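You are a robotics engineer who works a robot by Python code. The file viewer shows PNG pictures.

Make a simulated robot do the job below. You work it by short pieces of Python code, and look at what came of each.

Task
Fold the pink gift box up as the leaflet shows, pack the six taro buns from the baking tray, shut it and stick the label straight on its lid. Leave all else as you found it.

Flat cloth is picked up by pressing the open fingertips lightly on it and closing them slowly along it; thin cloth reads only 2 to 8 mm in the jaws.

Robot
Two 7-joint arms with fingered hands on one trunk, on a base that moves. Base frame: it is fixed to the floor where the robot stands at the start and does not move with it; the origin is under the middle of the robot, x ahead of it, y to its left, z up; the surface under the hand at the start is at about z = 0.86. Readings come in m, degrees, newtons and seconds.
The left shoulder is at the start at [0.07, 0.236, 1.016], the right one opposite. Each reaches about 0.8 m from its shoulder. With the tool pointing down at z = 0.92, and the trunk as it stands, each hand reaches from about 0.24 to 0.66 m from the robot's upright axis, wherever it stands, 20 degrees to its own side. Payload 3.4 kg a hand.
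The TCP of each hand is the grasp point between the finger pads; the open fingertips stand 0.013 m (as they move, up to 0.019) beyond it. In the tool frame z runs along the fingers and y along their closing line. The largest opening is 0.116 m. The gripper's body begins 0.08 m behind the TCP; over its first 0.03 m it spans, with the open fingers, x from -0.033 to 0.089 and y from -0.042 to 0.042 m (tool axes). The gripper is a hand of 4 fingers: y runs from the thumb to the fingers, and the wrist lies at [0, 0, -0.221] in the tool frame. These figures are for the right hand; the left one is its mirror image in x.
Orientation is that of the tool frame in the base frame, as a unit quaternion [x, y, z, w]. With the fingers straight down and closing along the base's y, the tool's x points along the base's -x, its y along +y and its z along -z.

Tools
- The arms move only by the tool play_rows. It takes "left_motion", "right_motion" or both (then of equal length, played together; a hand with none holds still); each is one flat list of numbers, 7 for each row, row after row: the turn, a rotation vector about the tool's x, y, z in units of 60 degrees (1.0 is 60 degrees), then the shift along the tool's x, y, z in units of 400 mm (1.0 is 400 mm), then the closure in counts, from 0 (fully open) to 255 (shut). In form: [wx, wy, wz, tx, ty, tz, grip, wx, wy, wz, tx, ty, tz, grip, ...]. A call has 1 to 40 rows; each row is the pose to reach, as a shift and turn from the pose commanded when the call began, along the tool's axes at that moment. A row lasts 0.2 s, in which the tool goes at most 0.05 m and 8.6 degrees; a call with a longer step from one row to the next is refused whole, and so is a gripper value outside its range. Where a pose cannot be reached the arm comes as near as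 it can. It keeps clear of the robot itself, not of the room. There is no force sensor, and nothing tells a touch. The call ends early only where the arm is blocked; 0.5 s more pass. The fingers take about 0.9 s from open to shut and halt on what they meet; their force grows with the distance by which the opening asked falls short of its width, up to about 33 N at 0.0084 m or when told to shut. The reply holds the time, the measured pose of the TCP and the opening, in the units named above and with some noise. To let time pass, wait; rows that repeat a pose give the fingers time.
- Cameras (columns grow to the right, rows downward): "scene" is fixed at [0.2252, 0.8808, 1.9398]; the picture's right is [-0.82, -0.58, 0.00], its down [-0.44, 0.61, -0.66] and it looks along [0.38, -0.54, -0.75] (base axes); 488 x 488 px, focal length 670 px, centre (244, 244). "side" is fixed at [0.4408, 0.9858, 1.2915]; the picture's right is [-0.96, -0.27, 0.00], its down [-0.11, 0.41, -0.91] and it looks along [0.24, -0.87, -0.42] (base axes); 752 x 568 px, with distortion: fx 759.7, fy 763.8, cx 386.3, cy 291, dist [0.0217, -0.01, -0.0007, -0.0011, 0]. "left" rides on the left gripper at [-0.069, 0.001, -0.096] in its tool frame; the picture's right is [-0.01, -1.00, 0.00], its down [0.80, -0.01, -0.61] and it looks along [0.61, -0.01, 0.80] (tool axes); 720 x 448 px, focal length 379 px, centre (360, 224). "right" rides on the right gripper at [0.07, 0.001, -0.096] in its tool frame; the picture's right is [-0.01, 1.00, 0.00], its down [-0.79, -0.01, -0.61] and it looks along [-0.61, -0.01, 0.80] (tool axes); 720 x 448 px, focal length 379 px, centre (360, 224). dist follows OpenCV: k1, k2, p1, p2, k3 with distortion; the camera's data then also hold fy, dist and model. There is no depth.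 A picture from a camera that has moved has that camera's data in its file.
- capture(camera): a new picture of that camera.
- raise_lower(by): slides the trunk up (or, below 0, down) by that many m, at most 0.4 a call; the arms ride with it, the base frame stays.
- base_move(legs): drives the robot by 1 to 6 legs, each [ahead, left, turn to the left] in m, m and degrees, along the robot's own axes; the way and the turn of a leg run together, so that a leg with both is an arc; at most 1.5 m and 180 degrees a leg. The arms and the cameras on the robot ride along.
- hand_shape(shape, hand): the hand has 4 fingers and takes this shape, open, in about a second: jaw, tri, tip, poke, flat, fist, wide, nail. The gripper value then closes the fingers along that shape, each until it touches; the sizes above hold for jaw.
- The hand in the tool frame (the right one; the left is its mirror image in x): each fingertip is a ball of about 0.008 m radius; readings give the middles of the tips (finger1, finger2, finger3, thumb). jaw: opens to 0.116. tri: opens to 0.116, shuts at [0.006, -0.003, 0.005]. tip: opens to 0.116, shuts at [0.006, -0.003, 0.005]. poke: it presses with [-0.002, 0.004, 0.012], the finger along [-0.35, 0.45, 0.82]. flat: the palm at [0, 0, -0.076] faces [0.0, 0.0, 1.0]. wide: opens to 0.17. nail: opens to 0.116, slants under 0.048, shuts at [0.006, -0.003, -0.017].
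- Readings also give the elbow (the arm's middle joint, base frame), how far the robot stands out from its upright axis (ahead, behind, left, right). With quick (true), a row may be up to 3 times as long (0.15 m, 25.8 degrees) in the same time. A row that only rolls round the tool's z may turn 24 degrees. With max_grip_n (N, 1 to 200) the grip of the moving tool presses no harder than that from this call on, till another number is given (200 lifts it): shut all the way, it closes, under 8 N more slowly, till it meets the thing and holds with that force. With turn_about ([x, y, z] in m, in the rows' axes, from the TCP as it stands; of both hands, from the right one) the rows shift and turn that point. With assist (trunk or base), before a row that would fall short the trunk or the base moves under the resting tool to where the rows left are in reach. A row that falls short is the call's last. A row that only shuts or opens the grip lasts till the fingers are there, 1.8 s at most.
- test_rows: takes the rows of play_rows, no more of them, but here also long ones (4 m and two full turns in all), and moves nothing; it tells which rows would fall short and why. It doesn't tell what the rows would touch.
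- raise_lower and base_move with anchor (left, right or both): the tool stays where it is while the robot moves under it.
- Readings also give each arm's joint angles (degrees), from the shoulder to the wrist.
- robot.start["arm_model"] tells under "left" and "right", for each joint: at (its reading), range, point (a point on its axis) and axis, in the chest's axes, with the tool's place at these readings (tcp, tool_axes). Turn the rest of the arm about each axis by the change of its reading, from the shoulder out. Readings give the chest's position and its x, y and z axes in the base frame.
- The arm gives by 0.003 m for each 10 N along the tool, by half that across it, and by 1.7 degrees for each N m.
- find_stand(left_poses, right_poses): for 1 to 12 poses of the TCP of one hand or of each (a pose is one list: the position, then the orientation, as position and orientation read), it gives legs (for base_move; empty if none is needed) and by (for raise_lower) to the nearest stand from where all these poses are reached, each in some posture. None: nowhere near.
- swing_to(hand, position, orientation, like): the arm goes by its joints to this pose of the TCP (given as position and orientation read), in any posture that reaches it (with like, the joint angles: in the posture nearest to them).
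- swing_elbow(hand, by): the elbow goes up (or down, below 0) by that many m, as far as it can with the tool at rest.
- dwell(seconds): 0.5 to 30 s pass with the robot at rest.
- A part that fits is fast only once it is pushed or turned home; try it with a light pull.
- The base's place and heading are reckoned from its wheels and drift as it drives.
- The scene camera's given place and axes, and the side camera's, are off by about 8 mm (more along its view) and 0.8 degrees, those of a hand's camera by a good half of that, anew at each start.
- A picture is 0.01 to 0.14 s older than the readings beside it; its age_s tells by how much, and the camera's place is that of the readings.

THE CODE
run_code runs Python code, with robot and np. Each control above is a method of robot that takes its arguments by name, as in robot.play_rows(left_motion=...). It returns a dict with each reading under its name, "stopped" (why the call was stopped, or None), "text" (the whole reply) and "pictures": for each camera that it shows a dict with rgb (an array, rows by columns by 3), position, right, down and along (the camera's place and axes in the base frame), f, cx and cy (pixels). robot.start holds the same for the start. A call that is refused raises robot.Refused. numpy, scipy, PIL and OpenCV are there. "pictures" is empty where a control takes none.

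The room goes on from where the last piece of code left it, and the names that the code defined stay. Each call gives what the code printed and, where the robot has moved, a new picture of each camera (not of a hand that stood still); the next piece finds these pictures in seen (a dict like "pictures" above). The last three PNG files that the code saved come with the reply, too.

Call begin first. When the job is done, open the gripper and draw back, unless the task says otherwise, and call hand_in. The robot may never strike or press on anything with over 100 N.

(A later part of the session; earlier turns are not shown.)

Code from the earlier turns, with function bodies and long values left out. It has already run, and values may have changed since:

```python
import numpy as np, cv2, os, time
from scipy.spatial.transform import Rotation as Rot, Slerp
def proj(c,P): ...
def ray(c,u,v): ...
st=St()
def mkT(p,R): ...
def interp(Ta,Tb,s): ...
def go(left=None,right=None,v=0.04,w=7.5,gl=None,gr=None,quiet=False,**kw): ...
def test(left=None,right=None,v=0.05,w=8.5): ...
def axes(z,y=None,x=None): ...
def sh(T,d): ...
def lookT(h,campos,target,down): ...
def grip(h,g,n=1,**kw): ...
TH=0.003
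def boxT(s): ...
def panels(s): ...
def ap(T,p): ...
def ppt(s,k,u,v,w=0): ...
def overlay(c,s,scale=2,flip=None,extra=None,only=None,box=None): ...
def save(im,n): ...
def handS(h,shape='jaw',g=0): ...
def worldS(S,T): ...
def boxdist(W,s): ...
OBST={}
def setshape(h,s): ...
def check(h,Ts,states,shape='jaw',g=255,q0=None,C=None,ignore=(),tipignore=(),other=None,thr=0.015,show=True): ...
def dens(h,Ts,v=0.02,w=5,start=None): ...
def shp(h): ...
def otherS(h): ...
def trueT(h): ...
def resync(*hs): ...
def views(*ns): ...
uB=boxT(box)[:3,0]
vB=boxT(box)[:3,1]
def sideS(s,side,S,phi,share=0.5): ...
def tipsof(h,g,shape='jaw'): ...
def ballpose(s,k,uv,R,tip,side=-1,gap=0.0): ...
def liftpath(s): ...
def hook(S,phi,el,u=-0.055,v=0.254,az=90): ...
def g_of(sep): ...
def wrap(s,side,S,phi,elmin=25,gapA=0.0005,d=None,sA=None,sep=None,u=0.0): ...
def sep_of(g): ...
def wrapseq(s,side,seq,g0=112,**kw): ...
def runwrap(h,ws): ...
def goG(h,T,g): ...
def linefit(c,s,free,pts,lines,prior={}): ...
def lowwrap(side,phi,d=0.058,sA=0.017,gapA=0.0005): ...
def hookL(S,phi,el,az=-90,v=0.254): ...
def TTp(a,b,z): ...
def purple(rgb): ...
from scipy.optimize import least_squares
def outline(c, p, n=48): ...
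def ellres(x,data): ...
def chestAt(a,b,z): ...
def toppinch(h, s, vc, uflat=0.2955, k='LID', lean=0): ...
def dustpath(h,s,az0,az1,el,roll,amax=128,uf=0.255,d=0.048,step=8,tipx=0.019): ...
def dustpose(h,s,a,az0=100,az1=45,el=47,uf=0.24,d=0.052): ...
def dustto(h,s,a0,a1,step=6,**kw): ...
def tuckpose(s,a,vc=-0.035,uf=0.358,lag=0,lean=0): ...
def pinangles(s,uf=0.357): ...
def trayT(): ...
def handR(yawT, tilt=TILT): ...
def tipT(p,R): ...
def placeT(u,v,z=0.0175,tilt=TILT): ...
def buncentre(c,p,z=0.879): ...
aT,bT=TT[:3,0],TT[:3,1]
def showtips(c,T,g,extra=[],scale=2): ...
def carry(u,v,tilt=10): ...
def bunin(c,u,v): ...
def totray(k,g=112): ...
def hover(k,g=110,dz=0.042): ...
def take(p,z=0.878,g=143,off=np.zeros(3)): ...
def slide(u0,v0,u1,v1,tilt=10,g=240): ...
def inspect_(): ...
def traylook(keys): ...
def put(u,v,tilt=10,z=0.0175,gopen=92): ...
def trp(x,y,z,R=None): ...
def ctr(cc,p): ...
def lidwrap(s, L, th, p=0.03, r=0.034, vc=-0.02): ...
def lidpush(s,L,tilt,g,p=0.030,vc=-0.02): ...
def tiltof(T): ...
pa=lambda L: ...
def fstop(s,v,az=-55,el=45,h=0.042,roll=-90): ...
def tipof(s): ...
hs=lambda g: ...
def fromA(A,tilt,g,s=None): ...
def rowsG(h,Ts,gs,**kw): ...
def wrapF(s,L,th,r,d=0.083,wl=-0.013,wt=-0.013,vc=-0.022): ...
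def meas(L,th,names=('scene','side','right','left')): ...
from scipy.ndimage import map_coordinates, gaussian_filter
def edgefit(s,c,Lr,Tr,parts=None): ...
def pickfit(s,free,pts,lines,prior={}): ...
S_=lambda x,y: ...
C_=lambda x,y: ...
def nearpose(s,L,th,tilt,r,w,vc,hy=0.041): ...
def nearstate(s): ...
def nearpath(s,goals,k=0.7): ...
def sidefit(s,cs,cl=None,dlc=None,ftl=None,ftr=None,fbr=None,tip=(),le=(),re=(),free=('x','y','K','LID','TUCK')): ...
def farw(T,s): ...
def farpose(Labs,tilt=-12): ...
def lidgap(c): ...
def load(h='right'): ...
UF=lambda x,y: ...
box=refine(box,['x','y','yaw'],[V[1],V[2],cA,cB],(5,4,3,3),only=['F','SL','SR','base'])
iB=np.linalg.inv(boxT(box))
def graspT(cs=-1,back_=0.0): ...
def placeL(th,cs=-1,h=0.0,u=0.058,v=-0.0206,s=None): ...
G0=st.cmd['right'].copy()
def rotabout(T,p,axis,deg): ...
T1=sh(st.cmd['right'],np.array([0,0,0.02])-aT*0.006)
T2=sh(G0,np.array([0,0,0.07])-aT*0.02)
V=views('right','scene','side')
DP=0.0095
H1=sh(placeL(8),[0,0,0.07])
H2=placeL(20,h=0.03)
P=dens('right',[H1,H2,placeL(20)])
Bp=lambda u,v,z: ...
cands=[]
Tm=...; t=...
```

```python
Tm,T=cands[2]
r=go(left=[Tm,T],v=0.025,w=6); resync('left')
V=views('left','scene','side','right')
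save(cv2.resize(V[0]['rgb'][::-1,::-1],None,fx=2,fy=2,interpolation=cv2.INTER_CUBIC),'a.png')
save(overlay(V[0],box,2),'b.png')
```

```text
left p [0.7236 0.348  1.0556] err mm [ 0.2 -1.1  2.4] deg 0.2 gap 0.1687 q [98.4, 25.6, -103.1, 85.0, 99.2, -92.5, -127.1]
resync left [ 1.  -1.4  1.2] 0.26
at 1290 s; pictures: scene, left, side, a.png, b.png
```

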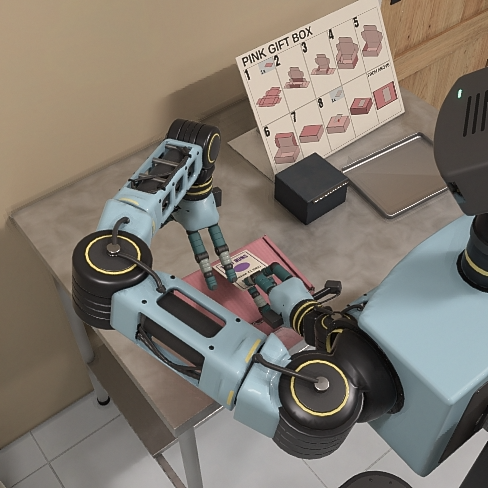

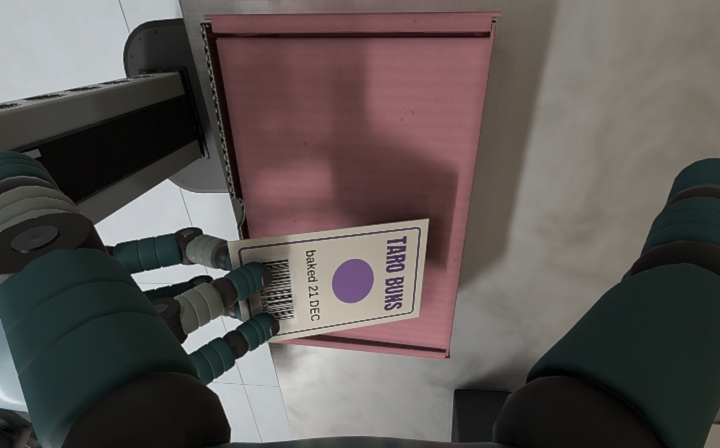

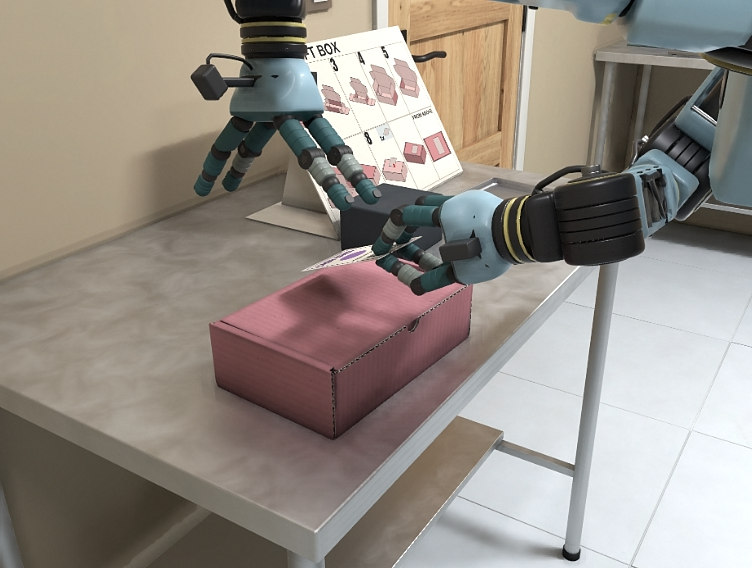

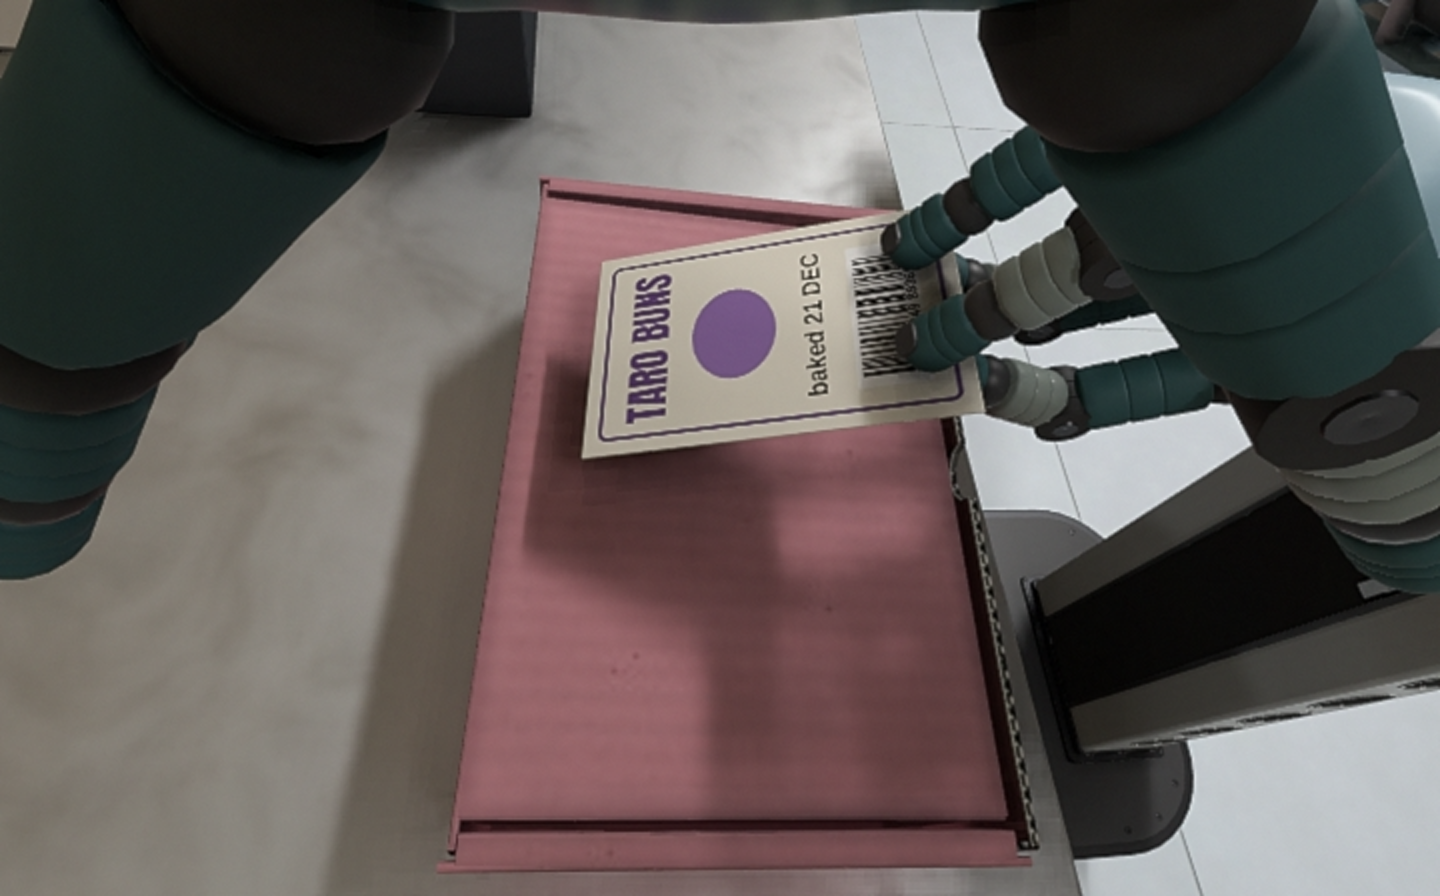

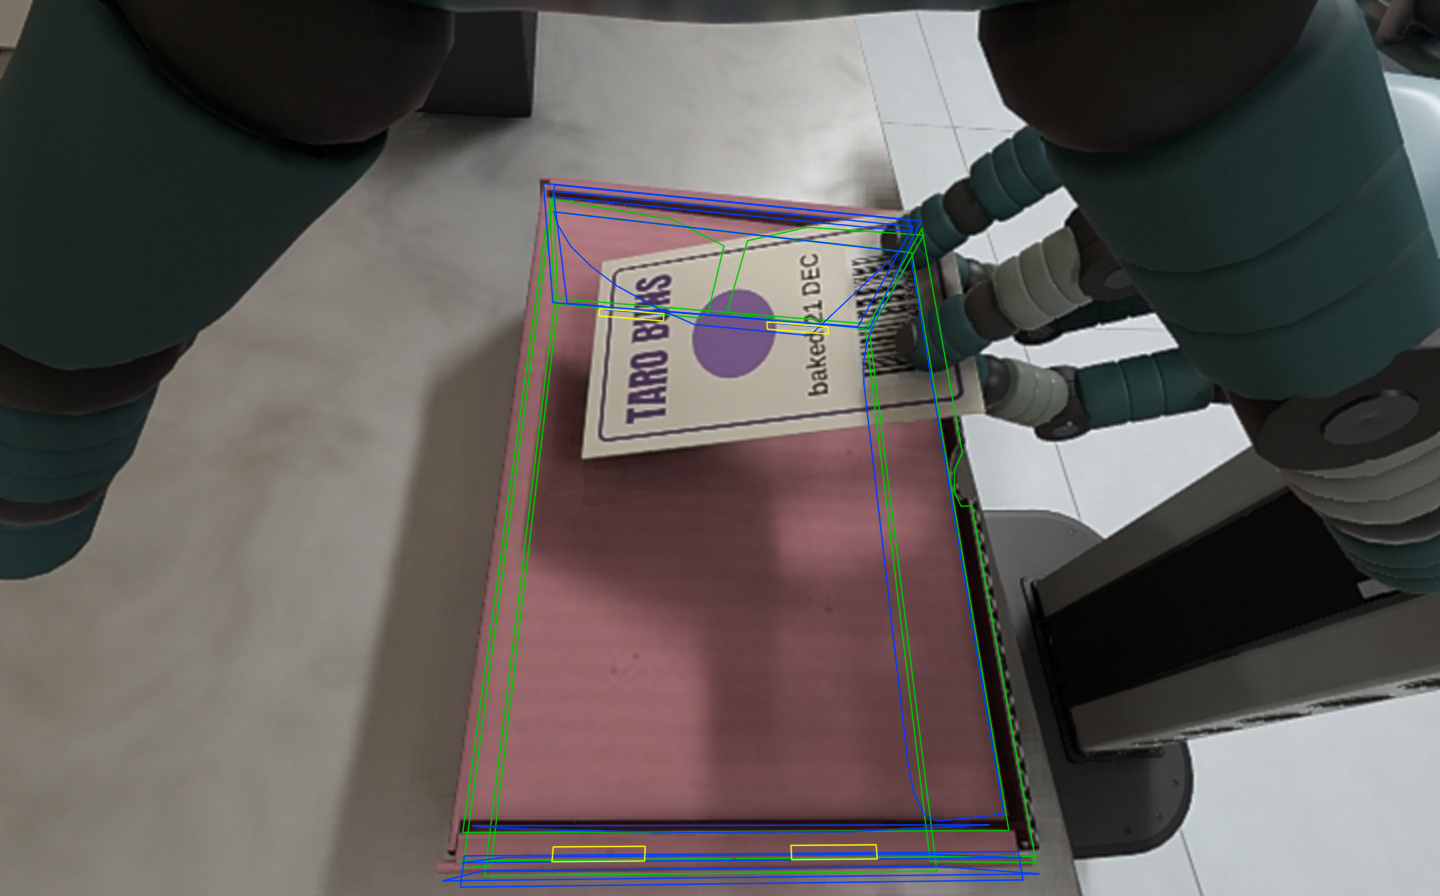

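```python
def onplane(c,px,T,w=0):
    o,d=ray(c,*px); n=T[:3,2]; p0=T[:3,3]+n*w; return o+d*((p0-o)@n)/(d@n)
def subedge(c,p1,p2,feat,R=3,n=30,trim=0.1):
    p1,p2=np.array(p1,float),np.array(p2,float); t=(p2-p1)/np.linalg.norm(p2-p1); nn=np.array([t[1],-t[0]]); d=np.arange(-R-1,R+1.01,0.25); out=[]
    for s_ in np.linspace(trim,1-trim,n):
        X=p1+(p2-p1)*s_+nn*d[:,None]; pr=map_coordinates(feat,[X[:,1]-.5,X[:,0]-.5],order=1); g=np.abs(pr[8:]-pr[:-8]); dd=d[4:-4]; j=g.argmax(); w=np.clip(g-0.7*g[j],0,None)*(np.abs(dd-dd[j])<1.5)
        out.append(p1+(p2-p1)*s_+nn*(w@dd/w.sum()))
    return np.array(out)
def fitline(P):
    keep=np.ones(len(P),bool)
    for i in range(3):
        m=P[keep].mean(0); d=np.linalg.svd(P[keep]-m)[2][0]; e=np.linalg.norm((P-m)-np.outer((P-m)@d,d),axis=1); keep=e<=max(2.5*np.median(e),1e-9)
    return m,d,np.median(e)
c=V[0]; f=c['rgb'].astype(np.float32); lum=f.mean(2); red=f[...,0]-f[...,1]; grn=f[...,1]
PL=panels(box)['LID']
def inB(P): return ap(iB,P)
def edgeB(c,a,b_,feat,T,w=0,**k):
    px=subedge(c,UF(*a),UF(*b_),feat,**k); P=inB(np.array([onplane(c,p,T,w) for p in px])); m,d,e=fitline(P); i=np.argmax(np.abs(d[:2])); d=d*np.sign(d[i])
    ang=np.degrees(np.arctan2(d[1],d[0])) if i==0 else np.degrees(np.arctan2(-d[0],d[1]))
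    return np.round(m,4),round(ang,2),round(e*1000,2)
print('lid back ',edgeB(c,(455,821),(541,197),red,PL,-TH))
print('lid front',edgeB(c,(1006,817),(941,425),lum,PL,-TH))
print('lid left ',edgeB(c,(460,821),(1006,817),lum,PL,-TH,R=2))
print('lid right',edgeB(c,(548,197),(790,228),lum,PL,-TH,R=2))
TB=boxT(box)
print('box left ',edgeB(c,(440,871),(1030,866),red,TB,0.072))
print('box right',edgeB(c,(541,179),(890,211),red,TB,0.073))
Th=trueT('right'); LPl=Th@mkT([0,0,0],np.array([[0,1,0],[0,0,1],[1,0,0]]).astype(float))  # plane y=0
print(np.round(LPl[:3,2]-Th[:3,1],3))
print('lab far  ',edgeB(c,(582,458),(602,261),grn,LPl))
print('lab left ',edgeB(c,(582,458),(940,418),grn,LPl))
print('lab right',edgeB(c,(602,261),(790,229),grn,LPl))
for px in ((582,458),(602,261),(983,413)): p=onplane(c,UF(*px),LPl); print(np.round(inB(p),4),np.round(ap(np.linalg.inv(Th),p),4))
save(cv2.resize(V[2]['rgb'][200:330,270:470],None,fx=6,fy=6,interpolation=cv2.INTER_CUBIC),'c.png')
```

```text
lid back  (array([0.0801, 0.0195, 0.0717]), np.float64(-0.01), np.float64(0.04))
lid front (array([-0.0758,  0.0565,  0.0677]), np.float64(0.07), np.float64(0.03))
lid left  (array([0.0126, 0.109 , 0.07  ]), np.float64(0.15), np.float64(0.04))
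lid right (array([ 0.0272, -0.1163,  0.0704]), np.float64(-0.04), np.float64(0.04))
box left  (array([0.0083, 0.1207, 0.072 ]), np.float64(-0.01), np.float64(0.09))
box right (array([ 0.0093, -0.1263,  0.073 ]), np.float64(-0.01), np.float64(0.09))
[0. 0. 0.]
lab far   (array([ 0.0527, -0.0188,  0.1041]), np.float64(-0.89), np.float64(0.03))
lab left  (array([0.006 , 0.0171, 0.1211]), np.float64(0.64), np.float64(0.04))
lab right (array([ 0.0232, -0.0564,  0.1149]), np.float64(0.82), np.float64(0.03))
[0.0531 0.0172 0.1039] [-0.0386  0.      0.1053]
[ 0.0522 -0.0563  0.1043] [0.035  0.     0.1048]
[-0.0505  0.017   0.1417] [-0.0376  0.     -0.005 ]
at 1290 s; pictures: c.png
```

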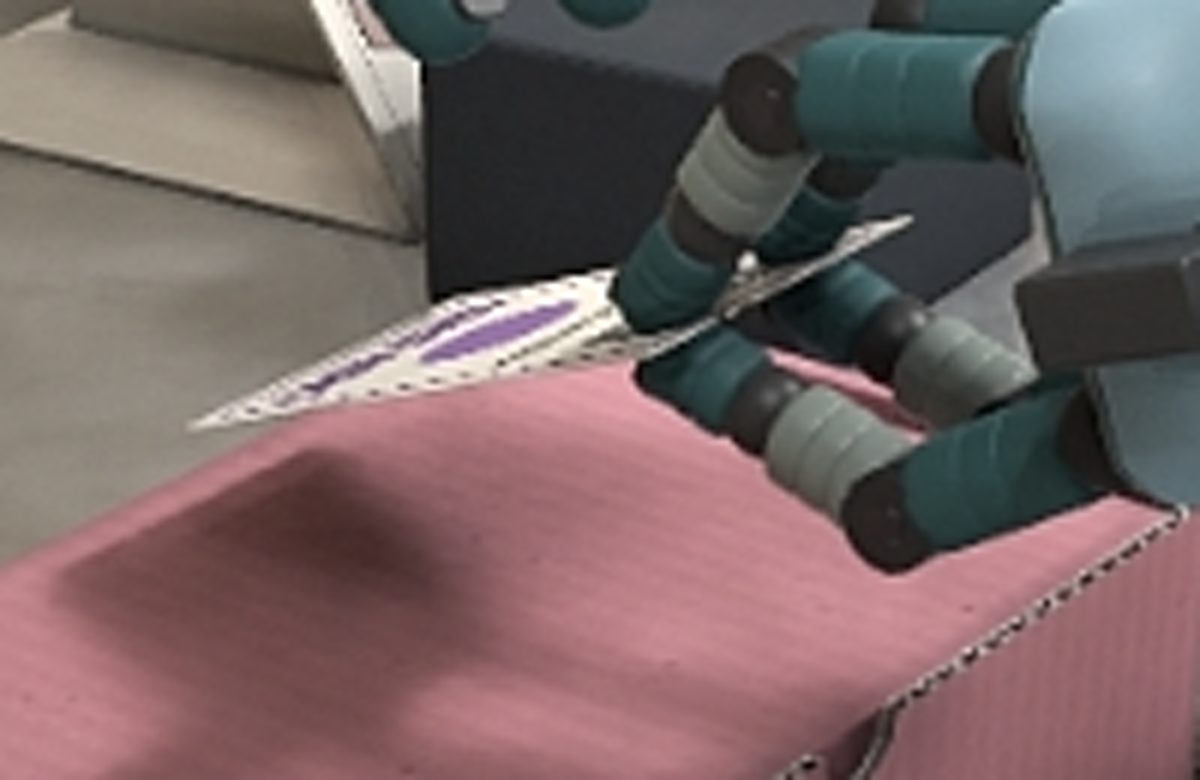

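```python
LW,LL=0.076,0.114
def fitlabel(obs_pts,obs_lines,T0,prior=0.1):
    # label frame: origin far-edge middle, x toward far end, y left, z up
    def f(x):
        T=T0@mkT(x[:3]*1e-3,Rot.from_rotvec(np.radians(x[3:6])).as_matrix()); e=[]
        for c,q,px,w in obs_pts: e+=list(w*(proj(c,ap(T,q))-px))
        for c,q1,q2,PX,w in obs_lines:
            a=proj(c,ap(T,q1)); b=proj(c,ap(T,q2)); d=(b-a)/np.linalg.norm(b-a); PX=np.array(PX); e+=list(w*((PX[:,0]-a[0])*d[1]-(PX[:,1]-a[1])*d[0]))
        return np.r_[e,x*prior],T
    so=least_squares(lambda x:f(x)[0],np.zeros(6),loss='soft_l1'); e,T=f(so.x); return T,e,np.sqrt(np.diag(np.linalg.inv(so.jac.T@so.jac)))
cFL,cFR,cNL,cNR=(0,LW/2,0),(0,-LW/2,0),(-LL,LW/2,0),(-LL,-LW/2,0)
def T0lab(Th): return Th@mkT([0,0,0.005-DP+LL],np.array([[0,-1,0],[0,0,-1],[1,0,0]],float))
print(np.round(iB@T0lab(Th),3))
def lablines(c,T):
    g=c['rgb'][...,1].astype(np.float32); out=[]
    for q1,q2,fr in ((cFL,cFR,1.0),(cFL,cNL,0.75),(cFR,cNR,0.55)):
        a=proj(c,ap(T,q1)); b=proj(c,ap(T,np.array(q1)+(np.array(q2)-np.array(q1))*fr)); out.append((c,q1,q2,subedge(c,a,b,g,R=3,n=14),0.6))
    return out
S2=lambda x,y:np.array([270+x/6,200+y/6])
pts=[(V[0],cFL,np.array(UF(582,458)),1),(V[0],cFR,np.array(UF(602,261)),1),(V[0],cNL,np.array(UF(983,413)),1)]
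T1,e,sd=fitlabel(pts,[],T0lab(Th),0.2)
T2,e,sd=fitlabel(pts,lablines(V[0],T1),T1,0.02); print('left only',np.round(inB(ap(T2,np.array([cFL,cFR,cNL,cNR]))),4).tolist(),np.round(sd,1),np.round(np.abs(e).mean(),2))
pts+=[(V[2],cFL,S2(183,431),0.7),(V[2],cNR,S2(913,218),0.7),(V[3],cNL,np.array([360.5,313]),0.5),(V[3],cFR,np.array([366.5,9]),0.5)]
T3,e,sd=fitlabel(pts,lablines(V[0],T1),T1,0.02); print('all',np.round(inB(ap(T3,np.array([cFL,cFR,cNL,cNR]))),4).tolist(),np.round(sd,1),np.round(e[:14],1))
for T in (T2,T3): print(np.round(ap(np.linalg.inv(Th)@T,np.array([cFL,cFR,cNL,cNR])),4).tolist(), np.round(Rot.from_matrix(iB[:3,:3]@T[:3,:3]).as_euler('ZYX',degrees=True),2))
save(cv2.resize(V[3]['rgb'][0:330,310:420],None,fx=3,fy=3,interpolation=cv2.INTER_CUBIC),'c.png')
print(np.round(proj(V[3],ap(T3,np.array([cFL,cFR,cNL,cNR]))),1))
```

```text
[[ 0.939  0.006  0.343  0.057]
 [-0.007  1.     0.002 -0.021]
 [-0.343 -0.004  0.939  0.103]
 [ 0.     0.     0.     1.   ]]
left only [[0.0536, 0.0134, 0.0965], [0.0527, -0.0625, 0.097], [-0.0523, 0.0151, 0.1387], [-0.0532, -0.0609, 0.1393]] [0.4 0.6 0.9 0.5 1.1 0.5] 0.07
all [[0.0537, 0.0155, 0.1], [0.0525, -0.0605, 0.0994], [-0.0524, 0.0168, 0.1419], [-0.0535, -0.0592, 0.1412]] [0.5 0.7 1.  0.5 0.7 0.4] [ 0.7 -0.4 -0.  -0.3 -3.4  0.3  0.3 -1.9  0.4 -1.5  0.3  0.   1.4 -3.2]
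[[-0.0349, 0.0068, 0.1083], [0.0411, 0.0067, 0.1078], [-0.0357, 0.0034, -0.0056], [0.0403, 0.0033, -0.0062]] [-0.88 21.75 -0.44]
[[-0.0369, 0.0034, 0.1072], [0.0391, 0.0046, 0.1068], [-0.0374, 0.0005, -0.0068], [0.0386, 0.0016, -0.0072]] [-0.7  21.53  0.52]
[[365.5 155.2]
 [369.4   2.7]
 [361.2 313.1]
 [367.1  79.1]]
at 1290 s; pictures: c.png
```

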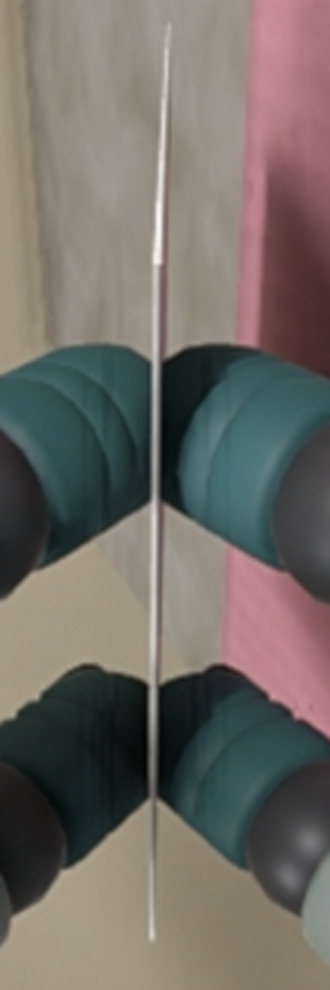

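```python
TL_in_hand=np.linalg.inv(Th)@T3
pf=T3[:3,3]; Tn=st.cmd['right']
Tc=rotabout(rotabout(Tn,pf,[0,0,1],0.8),pf,vB,-1.0); Tc=sh(Tc,uB*0.0045+np.array([0,0,-0.021])-vB*0.0005)
Q,E,b=check('right',[Tc],box,'jaw',255,other=otherS('right'),thr=0.03)
r=go(right=Tc,v=0.004,w=1); resync('right')
def measlab(names=('left','scene','side','right')):
    V=views(*names); c=V[0]; Th=trueT('right'); T1=Th@TL_in_hand
    for k in range(2):
        g=c['rgb'][...,1].astype(np.float32); ln=[]
        for q1,q2,fr in ((cFL,cFR,1.0),(cFL,cNL,0.8),(cFR,cNR,0.6)):
            a=proj(c,ap(T1,q1)); b=proj(c,ap(T1,np.array(q1)+(np.array(q2)-np.array(q1))*fr)); ln.append((c,q1,q2,subedge(c,a,b,g,R=5 if k==0 else 2,n=16),0.6))
        T1,e,sd=fitlabel([],ln,T1,0.3)
    print('fit',np.round(inB(ap(T1,np.array([cFL,cFR,cNL,cNR]))),4).tolist(),'ypr',np.round(Rot.from_matrix(iB[:3,:3]@T1[:3,:3]).as_euler('ZYX',degrees=True),2),'res %.2f'%np.median(np.abs(e)))
    for q in (cFL,cFR): print(' on lid',np.round(inB(onplane(c,proj(c,ap(T1,q)),PL,-TH)),4))
    im=cv2.resize(c['rgb'],None,fx=2,fy=2,interpolation=cv2.INTER_CUBIC).copy()
    tg=[ppt(box,'LID',0.151+0.0775-u,v,-TH) for u,v in ((0.057,0.0144),(0.057,-0.0616),(-0.057,-0.0616),(-0.057,0.0144))]
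    cv2.polylines(im,[np.round((proj(c,np.array(tg))*2-0.5)*16).astype(np.int32)],True,(0,255,0),1,cv2.LINE_AA,4)
    save(im[::-1,::-1],'a.png'); save(cv2.resize(V[2]['rgb'][220:350,270:470],None,fx=6,fy=6,interpolation=cv2.INTER_CUBIC),'c.png')
    return V,T1
V,T1=measlab()
```

```text
IKerr 0.0000 margin 23 q0 [ 21.   8. -82. 105. -49. -92. -99.] q1 [ 21.   8. -82. 105. -49. -92. -99.] elbowmin 105
  near: F 13.7@0 f1.6, LID 17.8@0 f2.6, TUCK 18.9@0 f2.6, chest 26.2@0 
right p [0.6299 0.2896 0.9784] err mm [ 0.3 -2.2 -0.7] deg 0.2 gap 0.0 q [28.2, 9.7, -88.7, 106.3, -42.9, -96.8, -94.7]
resync right [ 0.3 -1.7 -0.3] 0.32
fit [[0.058, 0.0159, 0.0782], [0.0588, -0.06, 0.0731], [-0.05, 0.0124, 0.1144], [-0.0493, -0.0635, 0.1093]] ypr [ 1.86 18.53  4.09] res 0.05
 on lid [0.0586 0.0126 0.0712]
 on lid [ 0.0589 -0.0614  0.0712]
at 1292 s; pictures: scene, right, side, a.png, c.png
```

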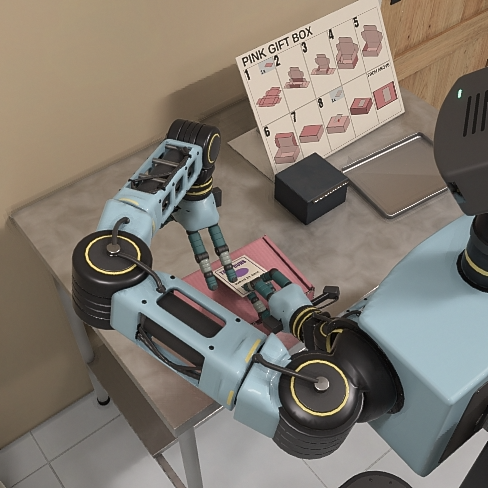

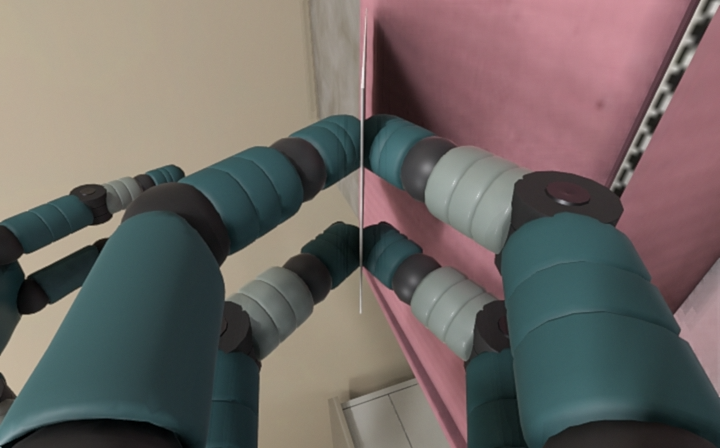

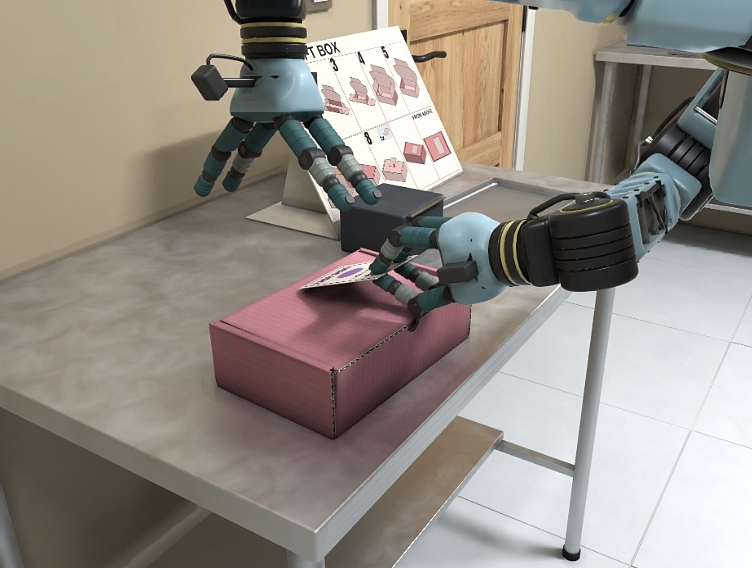

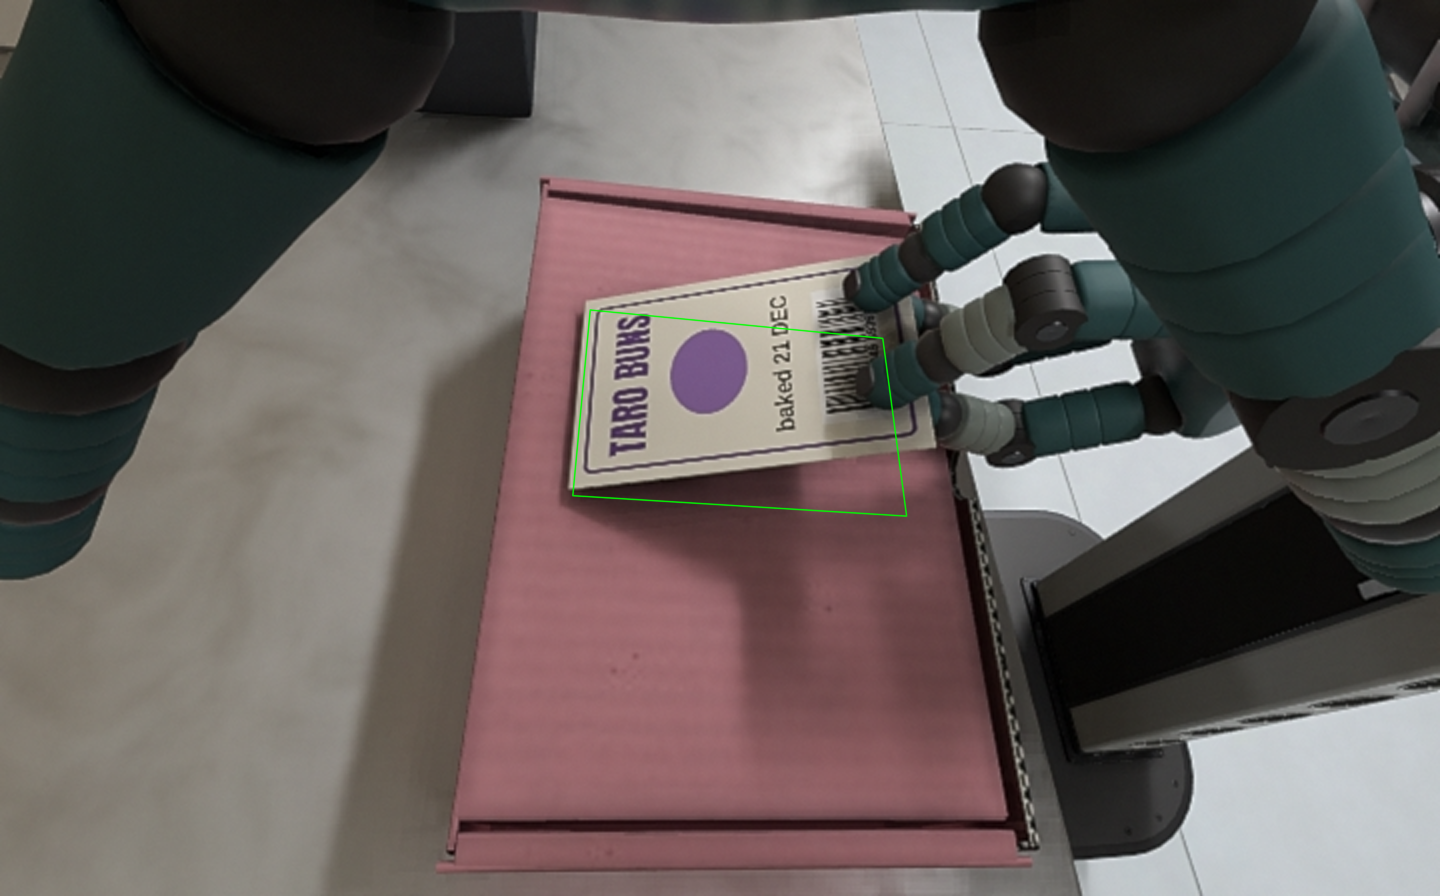

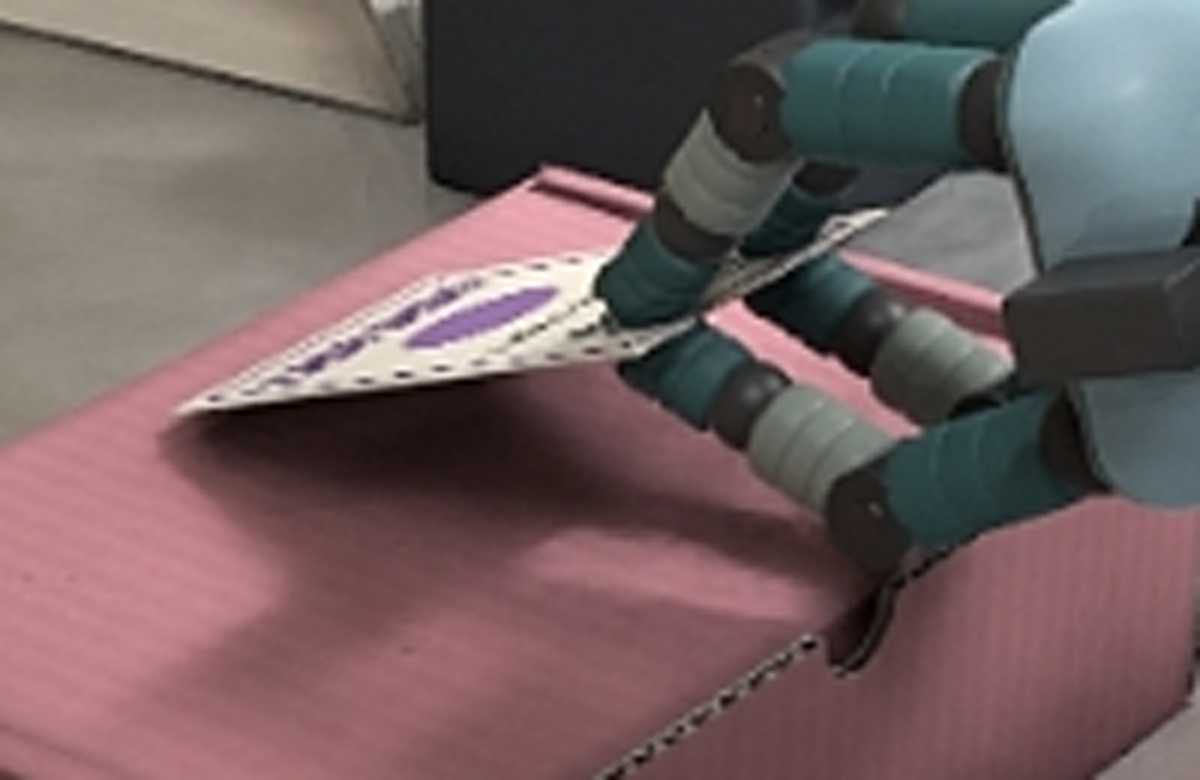

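```python
print('hand in box',np.round(Rot.from_matrix(iB[:3,:3]@T0lab(trueT('right'))[:3,:3]).as_euler('ZYX',degrees=True),2))
r=go(right=sh(st.cmd['right'],np.array([0,0,-0.0055])-uB*0.0007),v=0.001); resync('right')
V,T1=measlab()
save(cv2.resize(V[3]['rgb'][0:330,310:420],None,fx=3,fy=3,interpolation=cv2.INTER_CUBIC),'b.png')
print({k:round(v[0]*1000,1) for k,v in boxdist(worldS(handS('right','jaw',255),trueT('right')),box).items() if v[0]<0.02})
```

```text
hand in box [ 0.64 19.28 -0.17]
right p [0.6299 0.2907 0.974 ] err mm [0.6 0.4 0.7] deg 0.4 gap 0.0 q [27.8, 9.7, -89.1, 105.4, -43.5, -96.2, -93.5]
resync right [ 1.1  1.  -0.3] 0.38
fit [[0.0584, 0.0162, 0.074], [0.0586, -0.0595, 0.0683], [-0.0498, 0.0132, 0.1099], [-0.0495, -0.0626, 0.1043]] ypr [ 1.6  18.39  4.51] res 0.13
 on lid [0.0586 0.015  0.0712]
 on lid [ 0.0584 -0.0573  0.0712]
{'F': 7.3, 'LID': 11.3, 'TUCK': 12.5}
at 1294 s; pictures: scene, right, side, a.png, c.png, b.png
```

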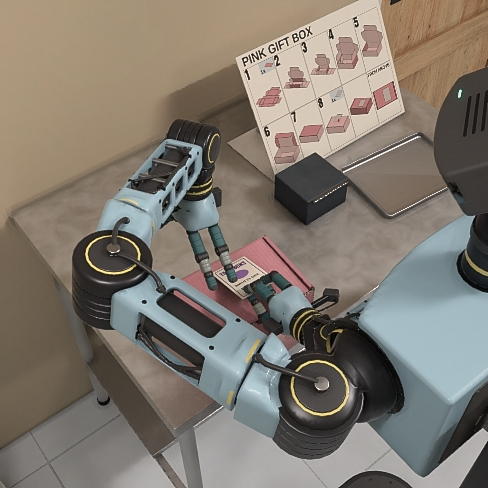

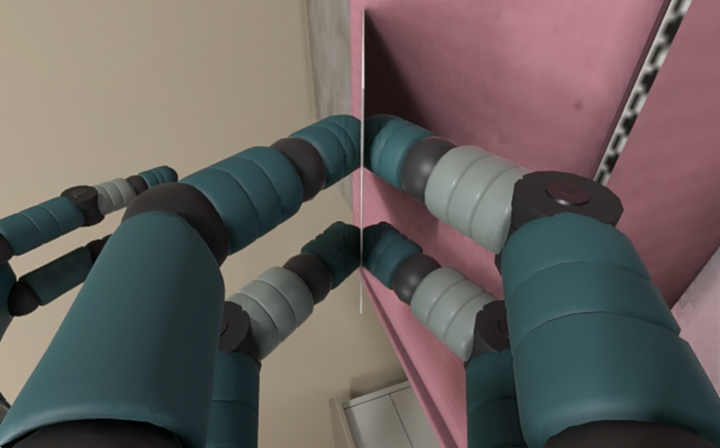

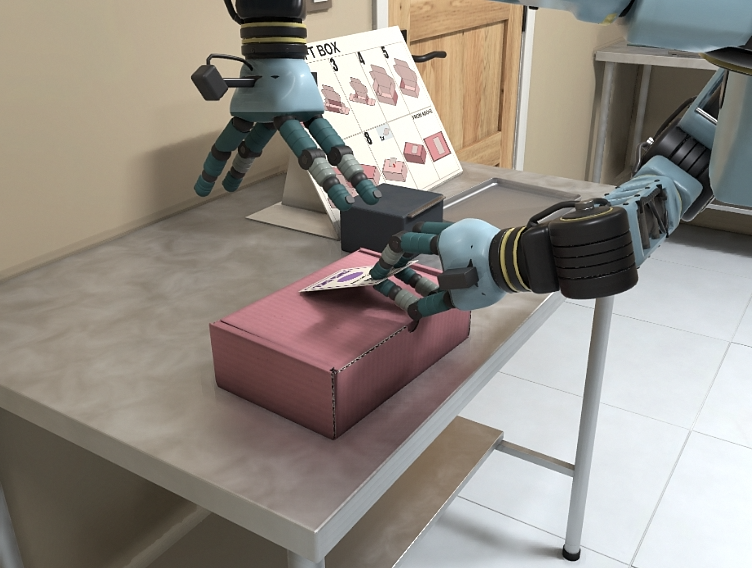

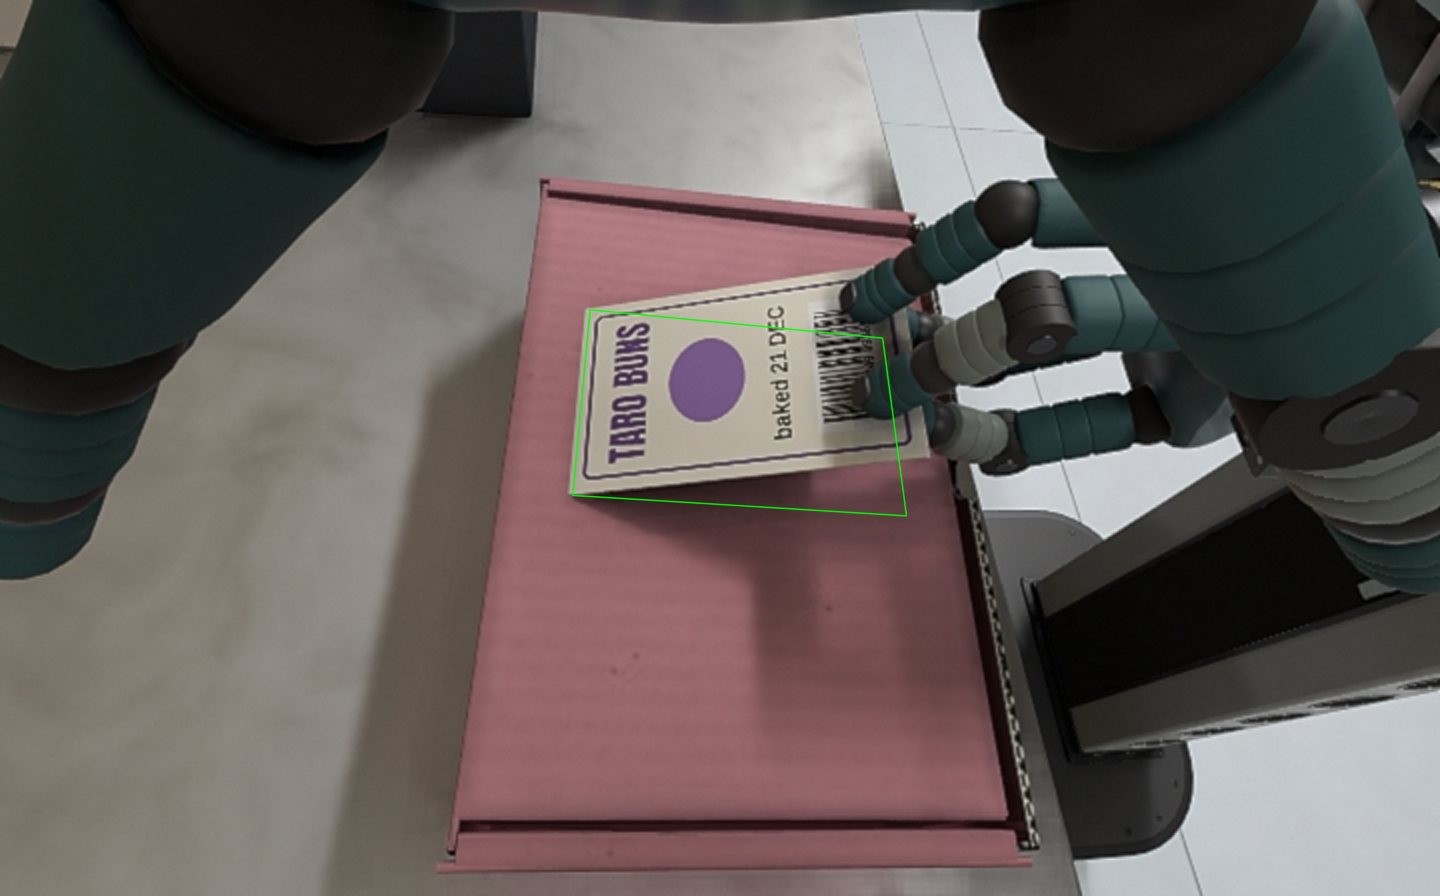

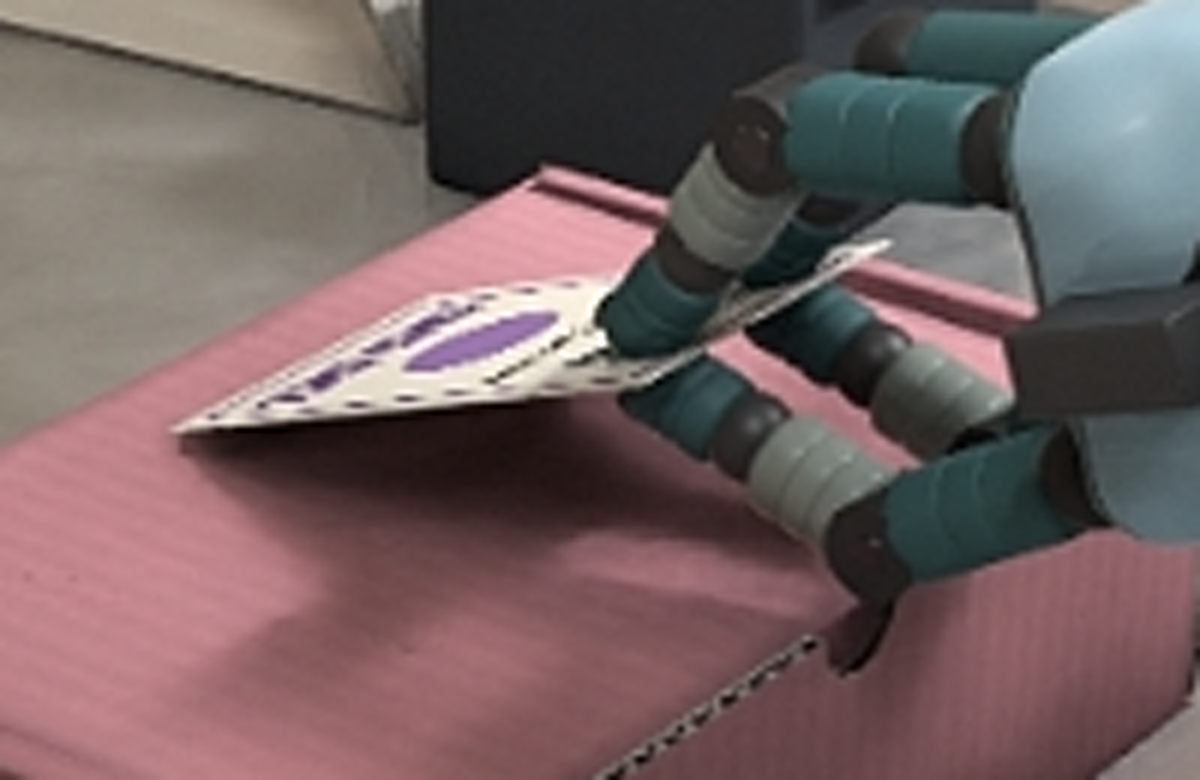

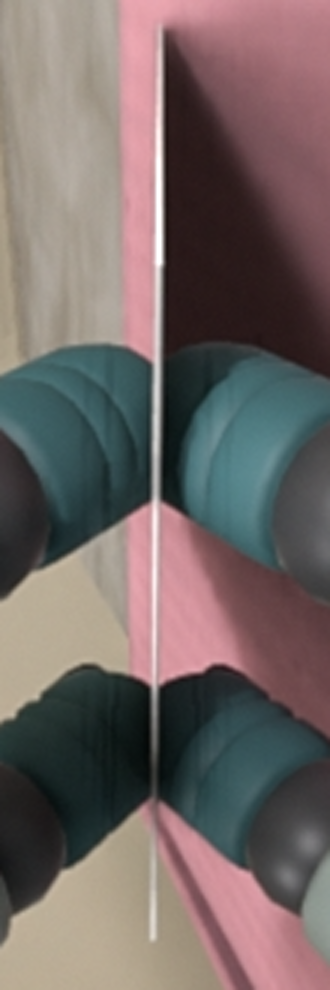

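```python
setshape('left','jaw'); grip('left',255,n=2,max_grip_n=14)
Rpin=axes([0,0,-1],x=-vB)   # left hand: camera (-x) on the left
def pinT(u,v,z): return tipT(Bp(u,v,z),Rpin)
zc=0.0712+0.0003+0.013*np.tan(np.radians(19.5))+0.008*np.cos(np.radians(19.5))
print('ball centre z at contact %.4f'%zc)
P1=pinT(0.053,-0.022,zc+0.06); P2=pinT(0.053,-0.022,zc+0.010)
Q,E,b=check('left',dens('left',[P1,P2]),box,'jaw',255,other=otherS('left'),thr=0.05)
t=test(left=[P1,P2]); print(t[:50])
if t.startswith('every') and b['other'][0]>0.015:
    r=go(left=[P1],v=0.02,w=5); r=go(left=[P2],v=0.008); resync('left')
    V=views('left','scene','side','right')
    save(cv2.resize(V[2]['rgb'][220:350,270:470],None,fx=6,fy=6,interpolation=cv2.INTER_CUBIC),'c.png')
    save(cv2.resize(V[3]['rgb'][0:200,240:440],None,fx=4,fy=4,interpolation=cv2.INTER_CUBIC),'b.png')
    print(np.round(ap(iB@st.cmd['left'],np.array(st.last['left_fingertips'])),4))
```

```text
ball centre z at contact 0.0836
 IKerr 0.0000 margin 24 q0 [  96.   24. -101.   83.   97.  -91. -127.] q1 [  80.   16.  -95.   75.   82.  -81. -123.] elbowmin 75
  near: LID 15.5@8 f3.13, K 22.1@8 f3.13, other 37.5@8 
every row is in reach
left fingertips at the last 
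left p [0.7163 0.2579 1.0112] err mm [-2.4  0.5  0.8] deg 0.2 gap 0.0001 q [93.8, 16.3, -103.0, 79.6, 95.6, -79.0, -121.4]
left p [0.7167 0.2574 0.9605] err mm [-2.  -0.   0.1] deg 0.2 gap 0.0001 q [88.4, 14.9, -104.9, 76.7, 91.8, -74.7, -121.9]
resync left [-2.2 -0.2 -0.5] 0.28
[[ 0.0461 -0.0038  0.0932]
 [ 0.045  -0.0417  0.0937]
 [ 0.0548 -0.0429  0.0946]
 [ 0.0557 -0.005   0.0933]]
at 1305 s; pictures: scene, left, side, c.png, b.png
```

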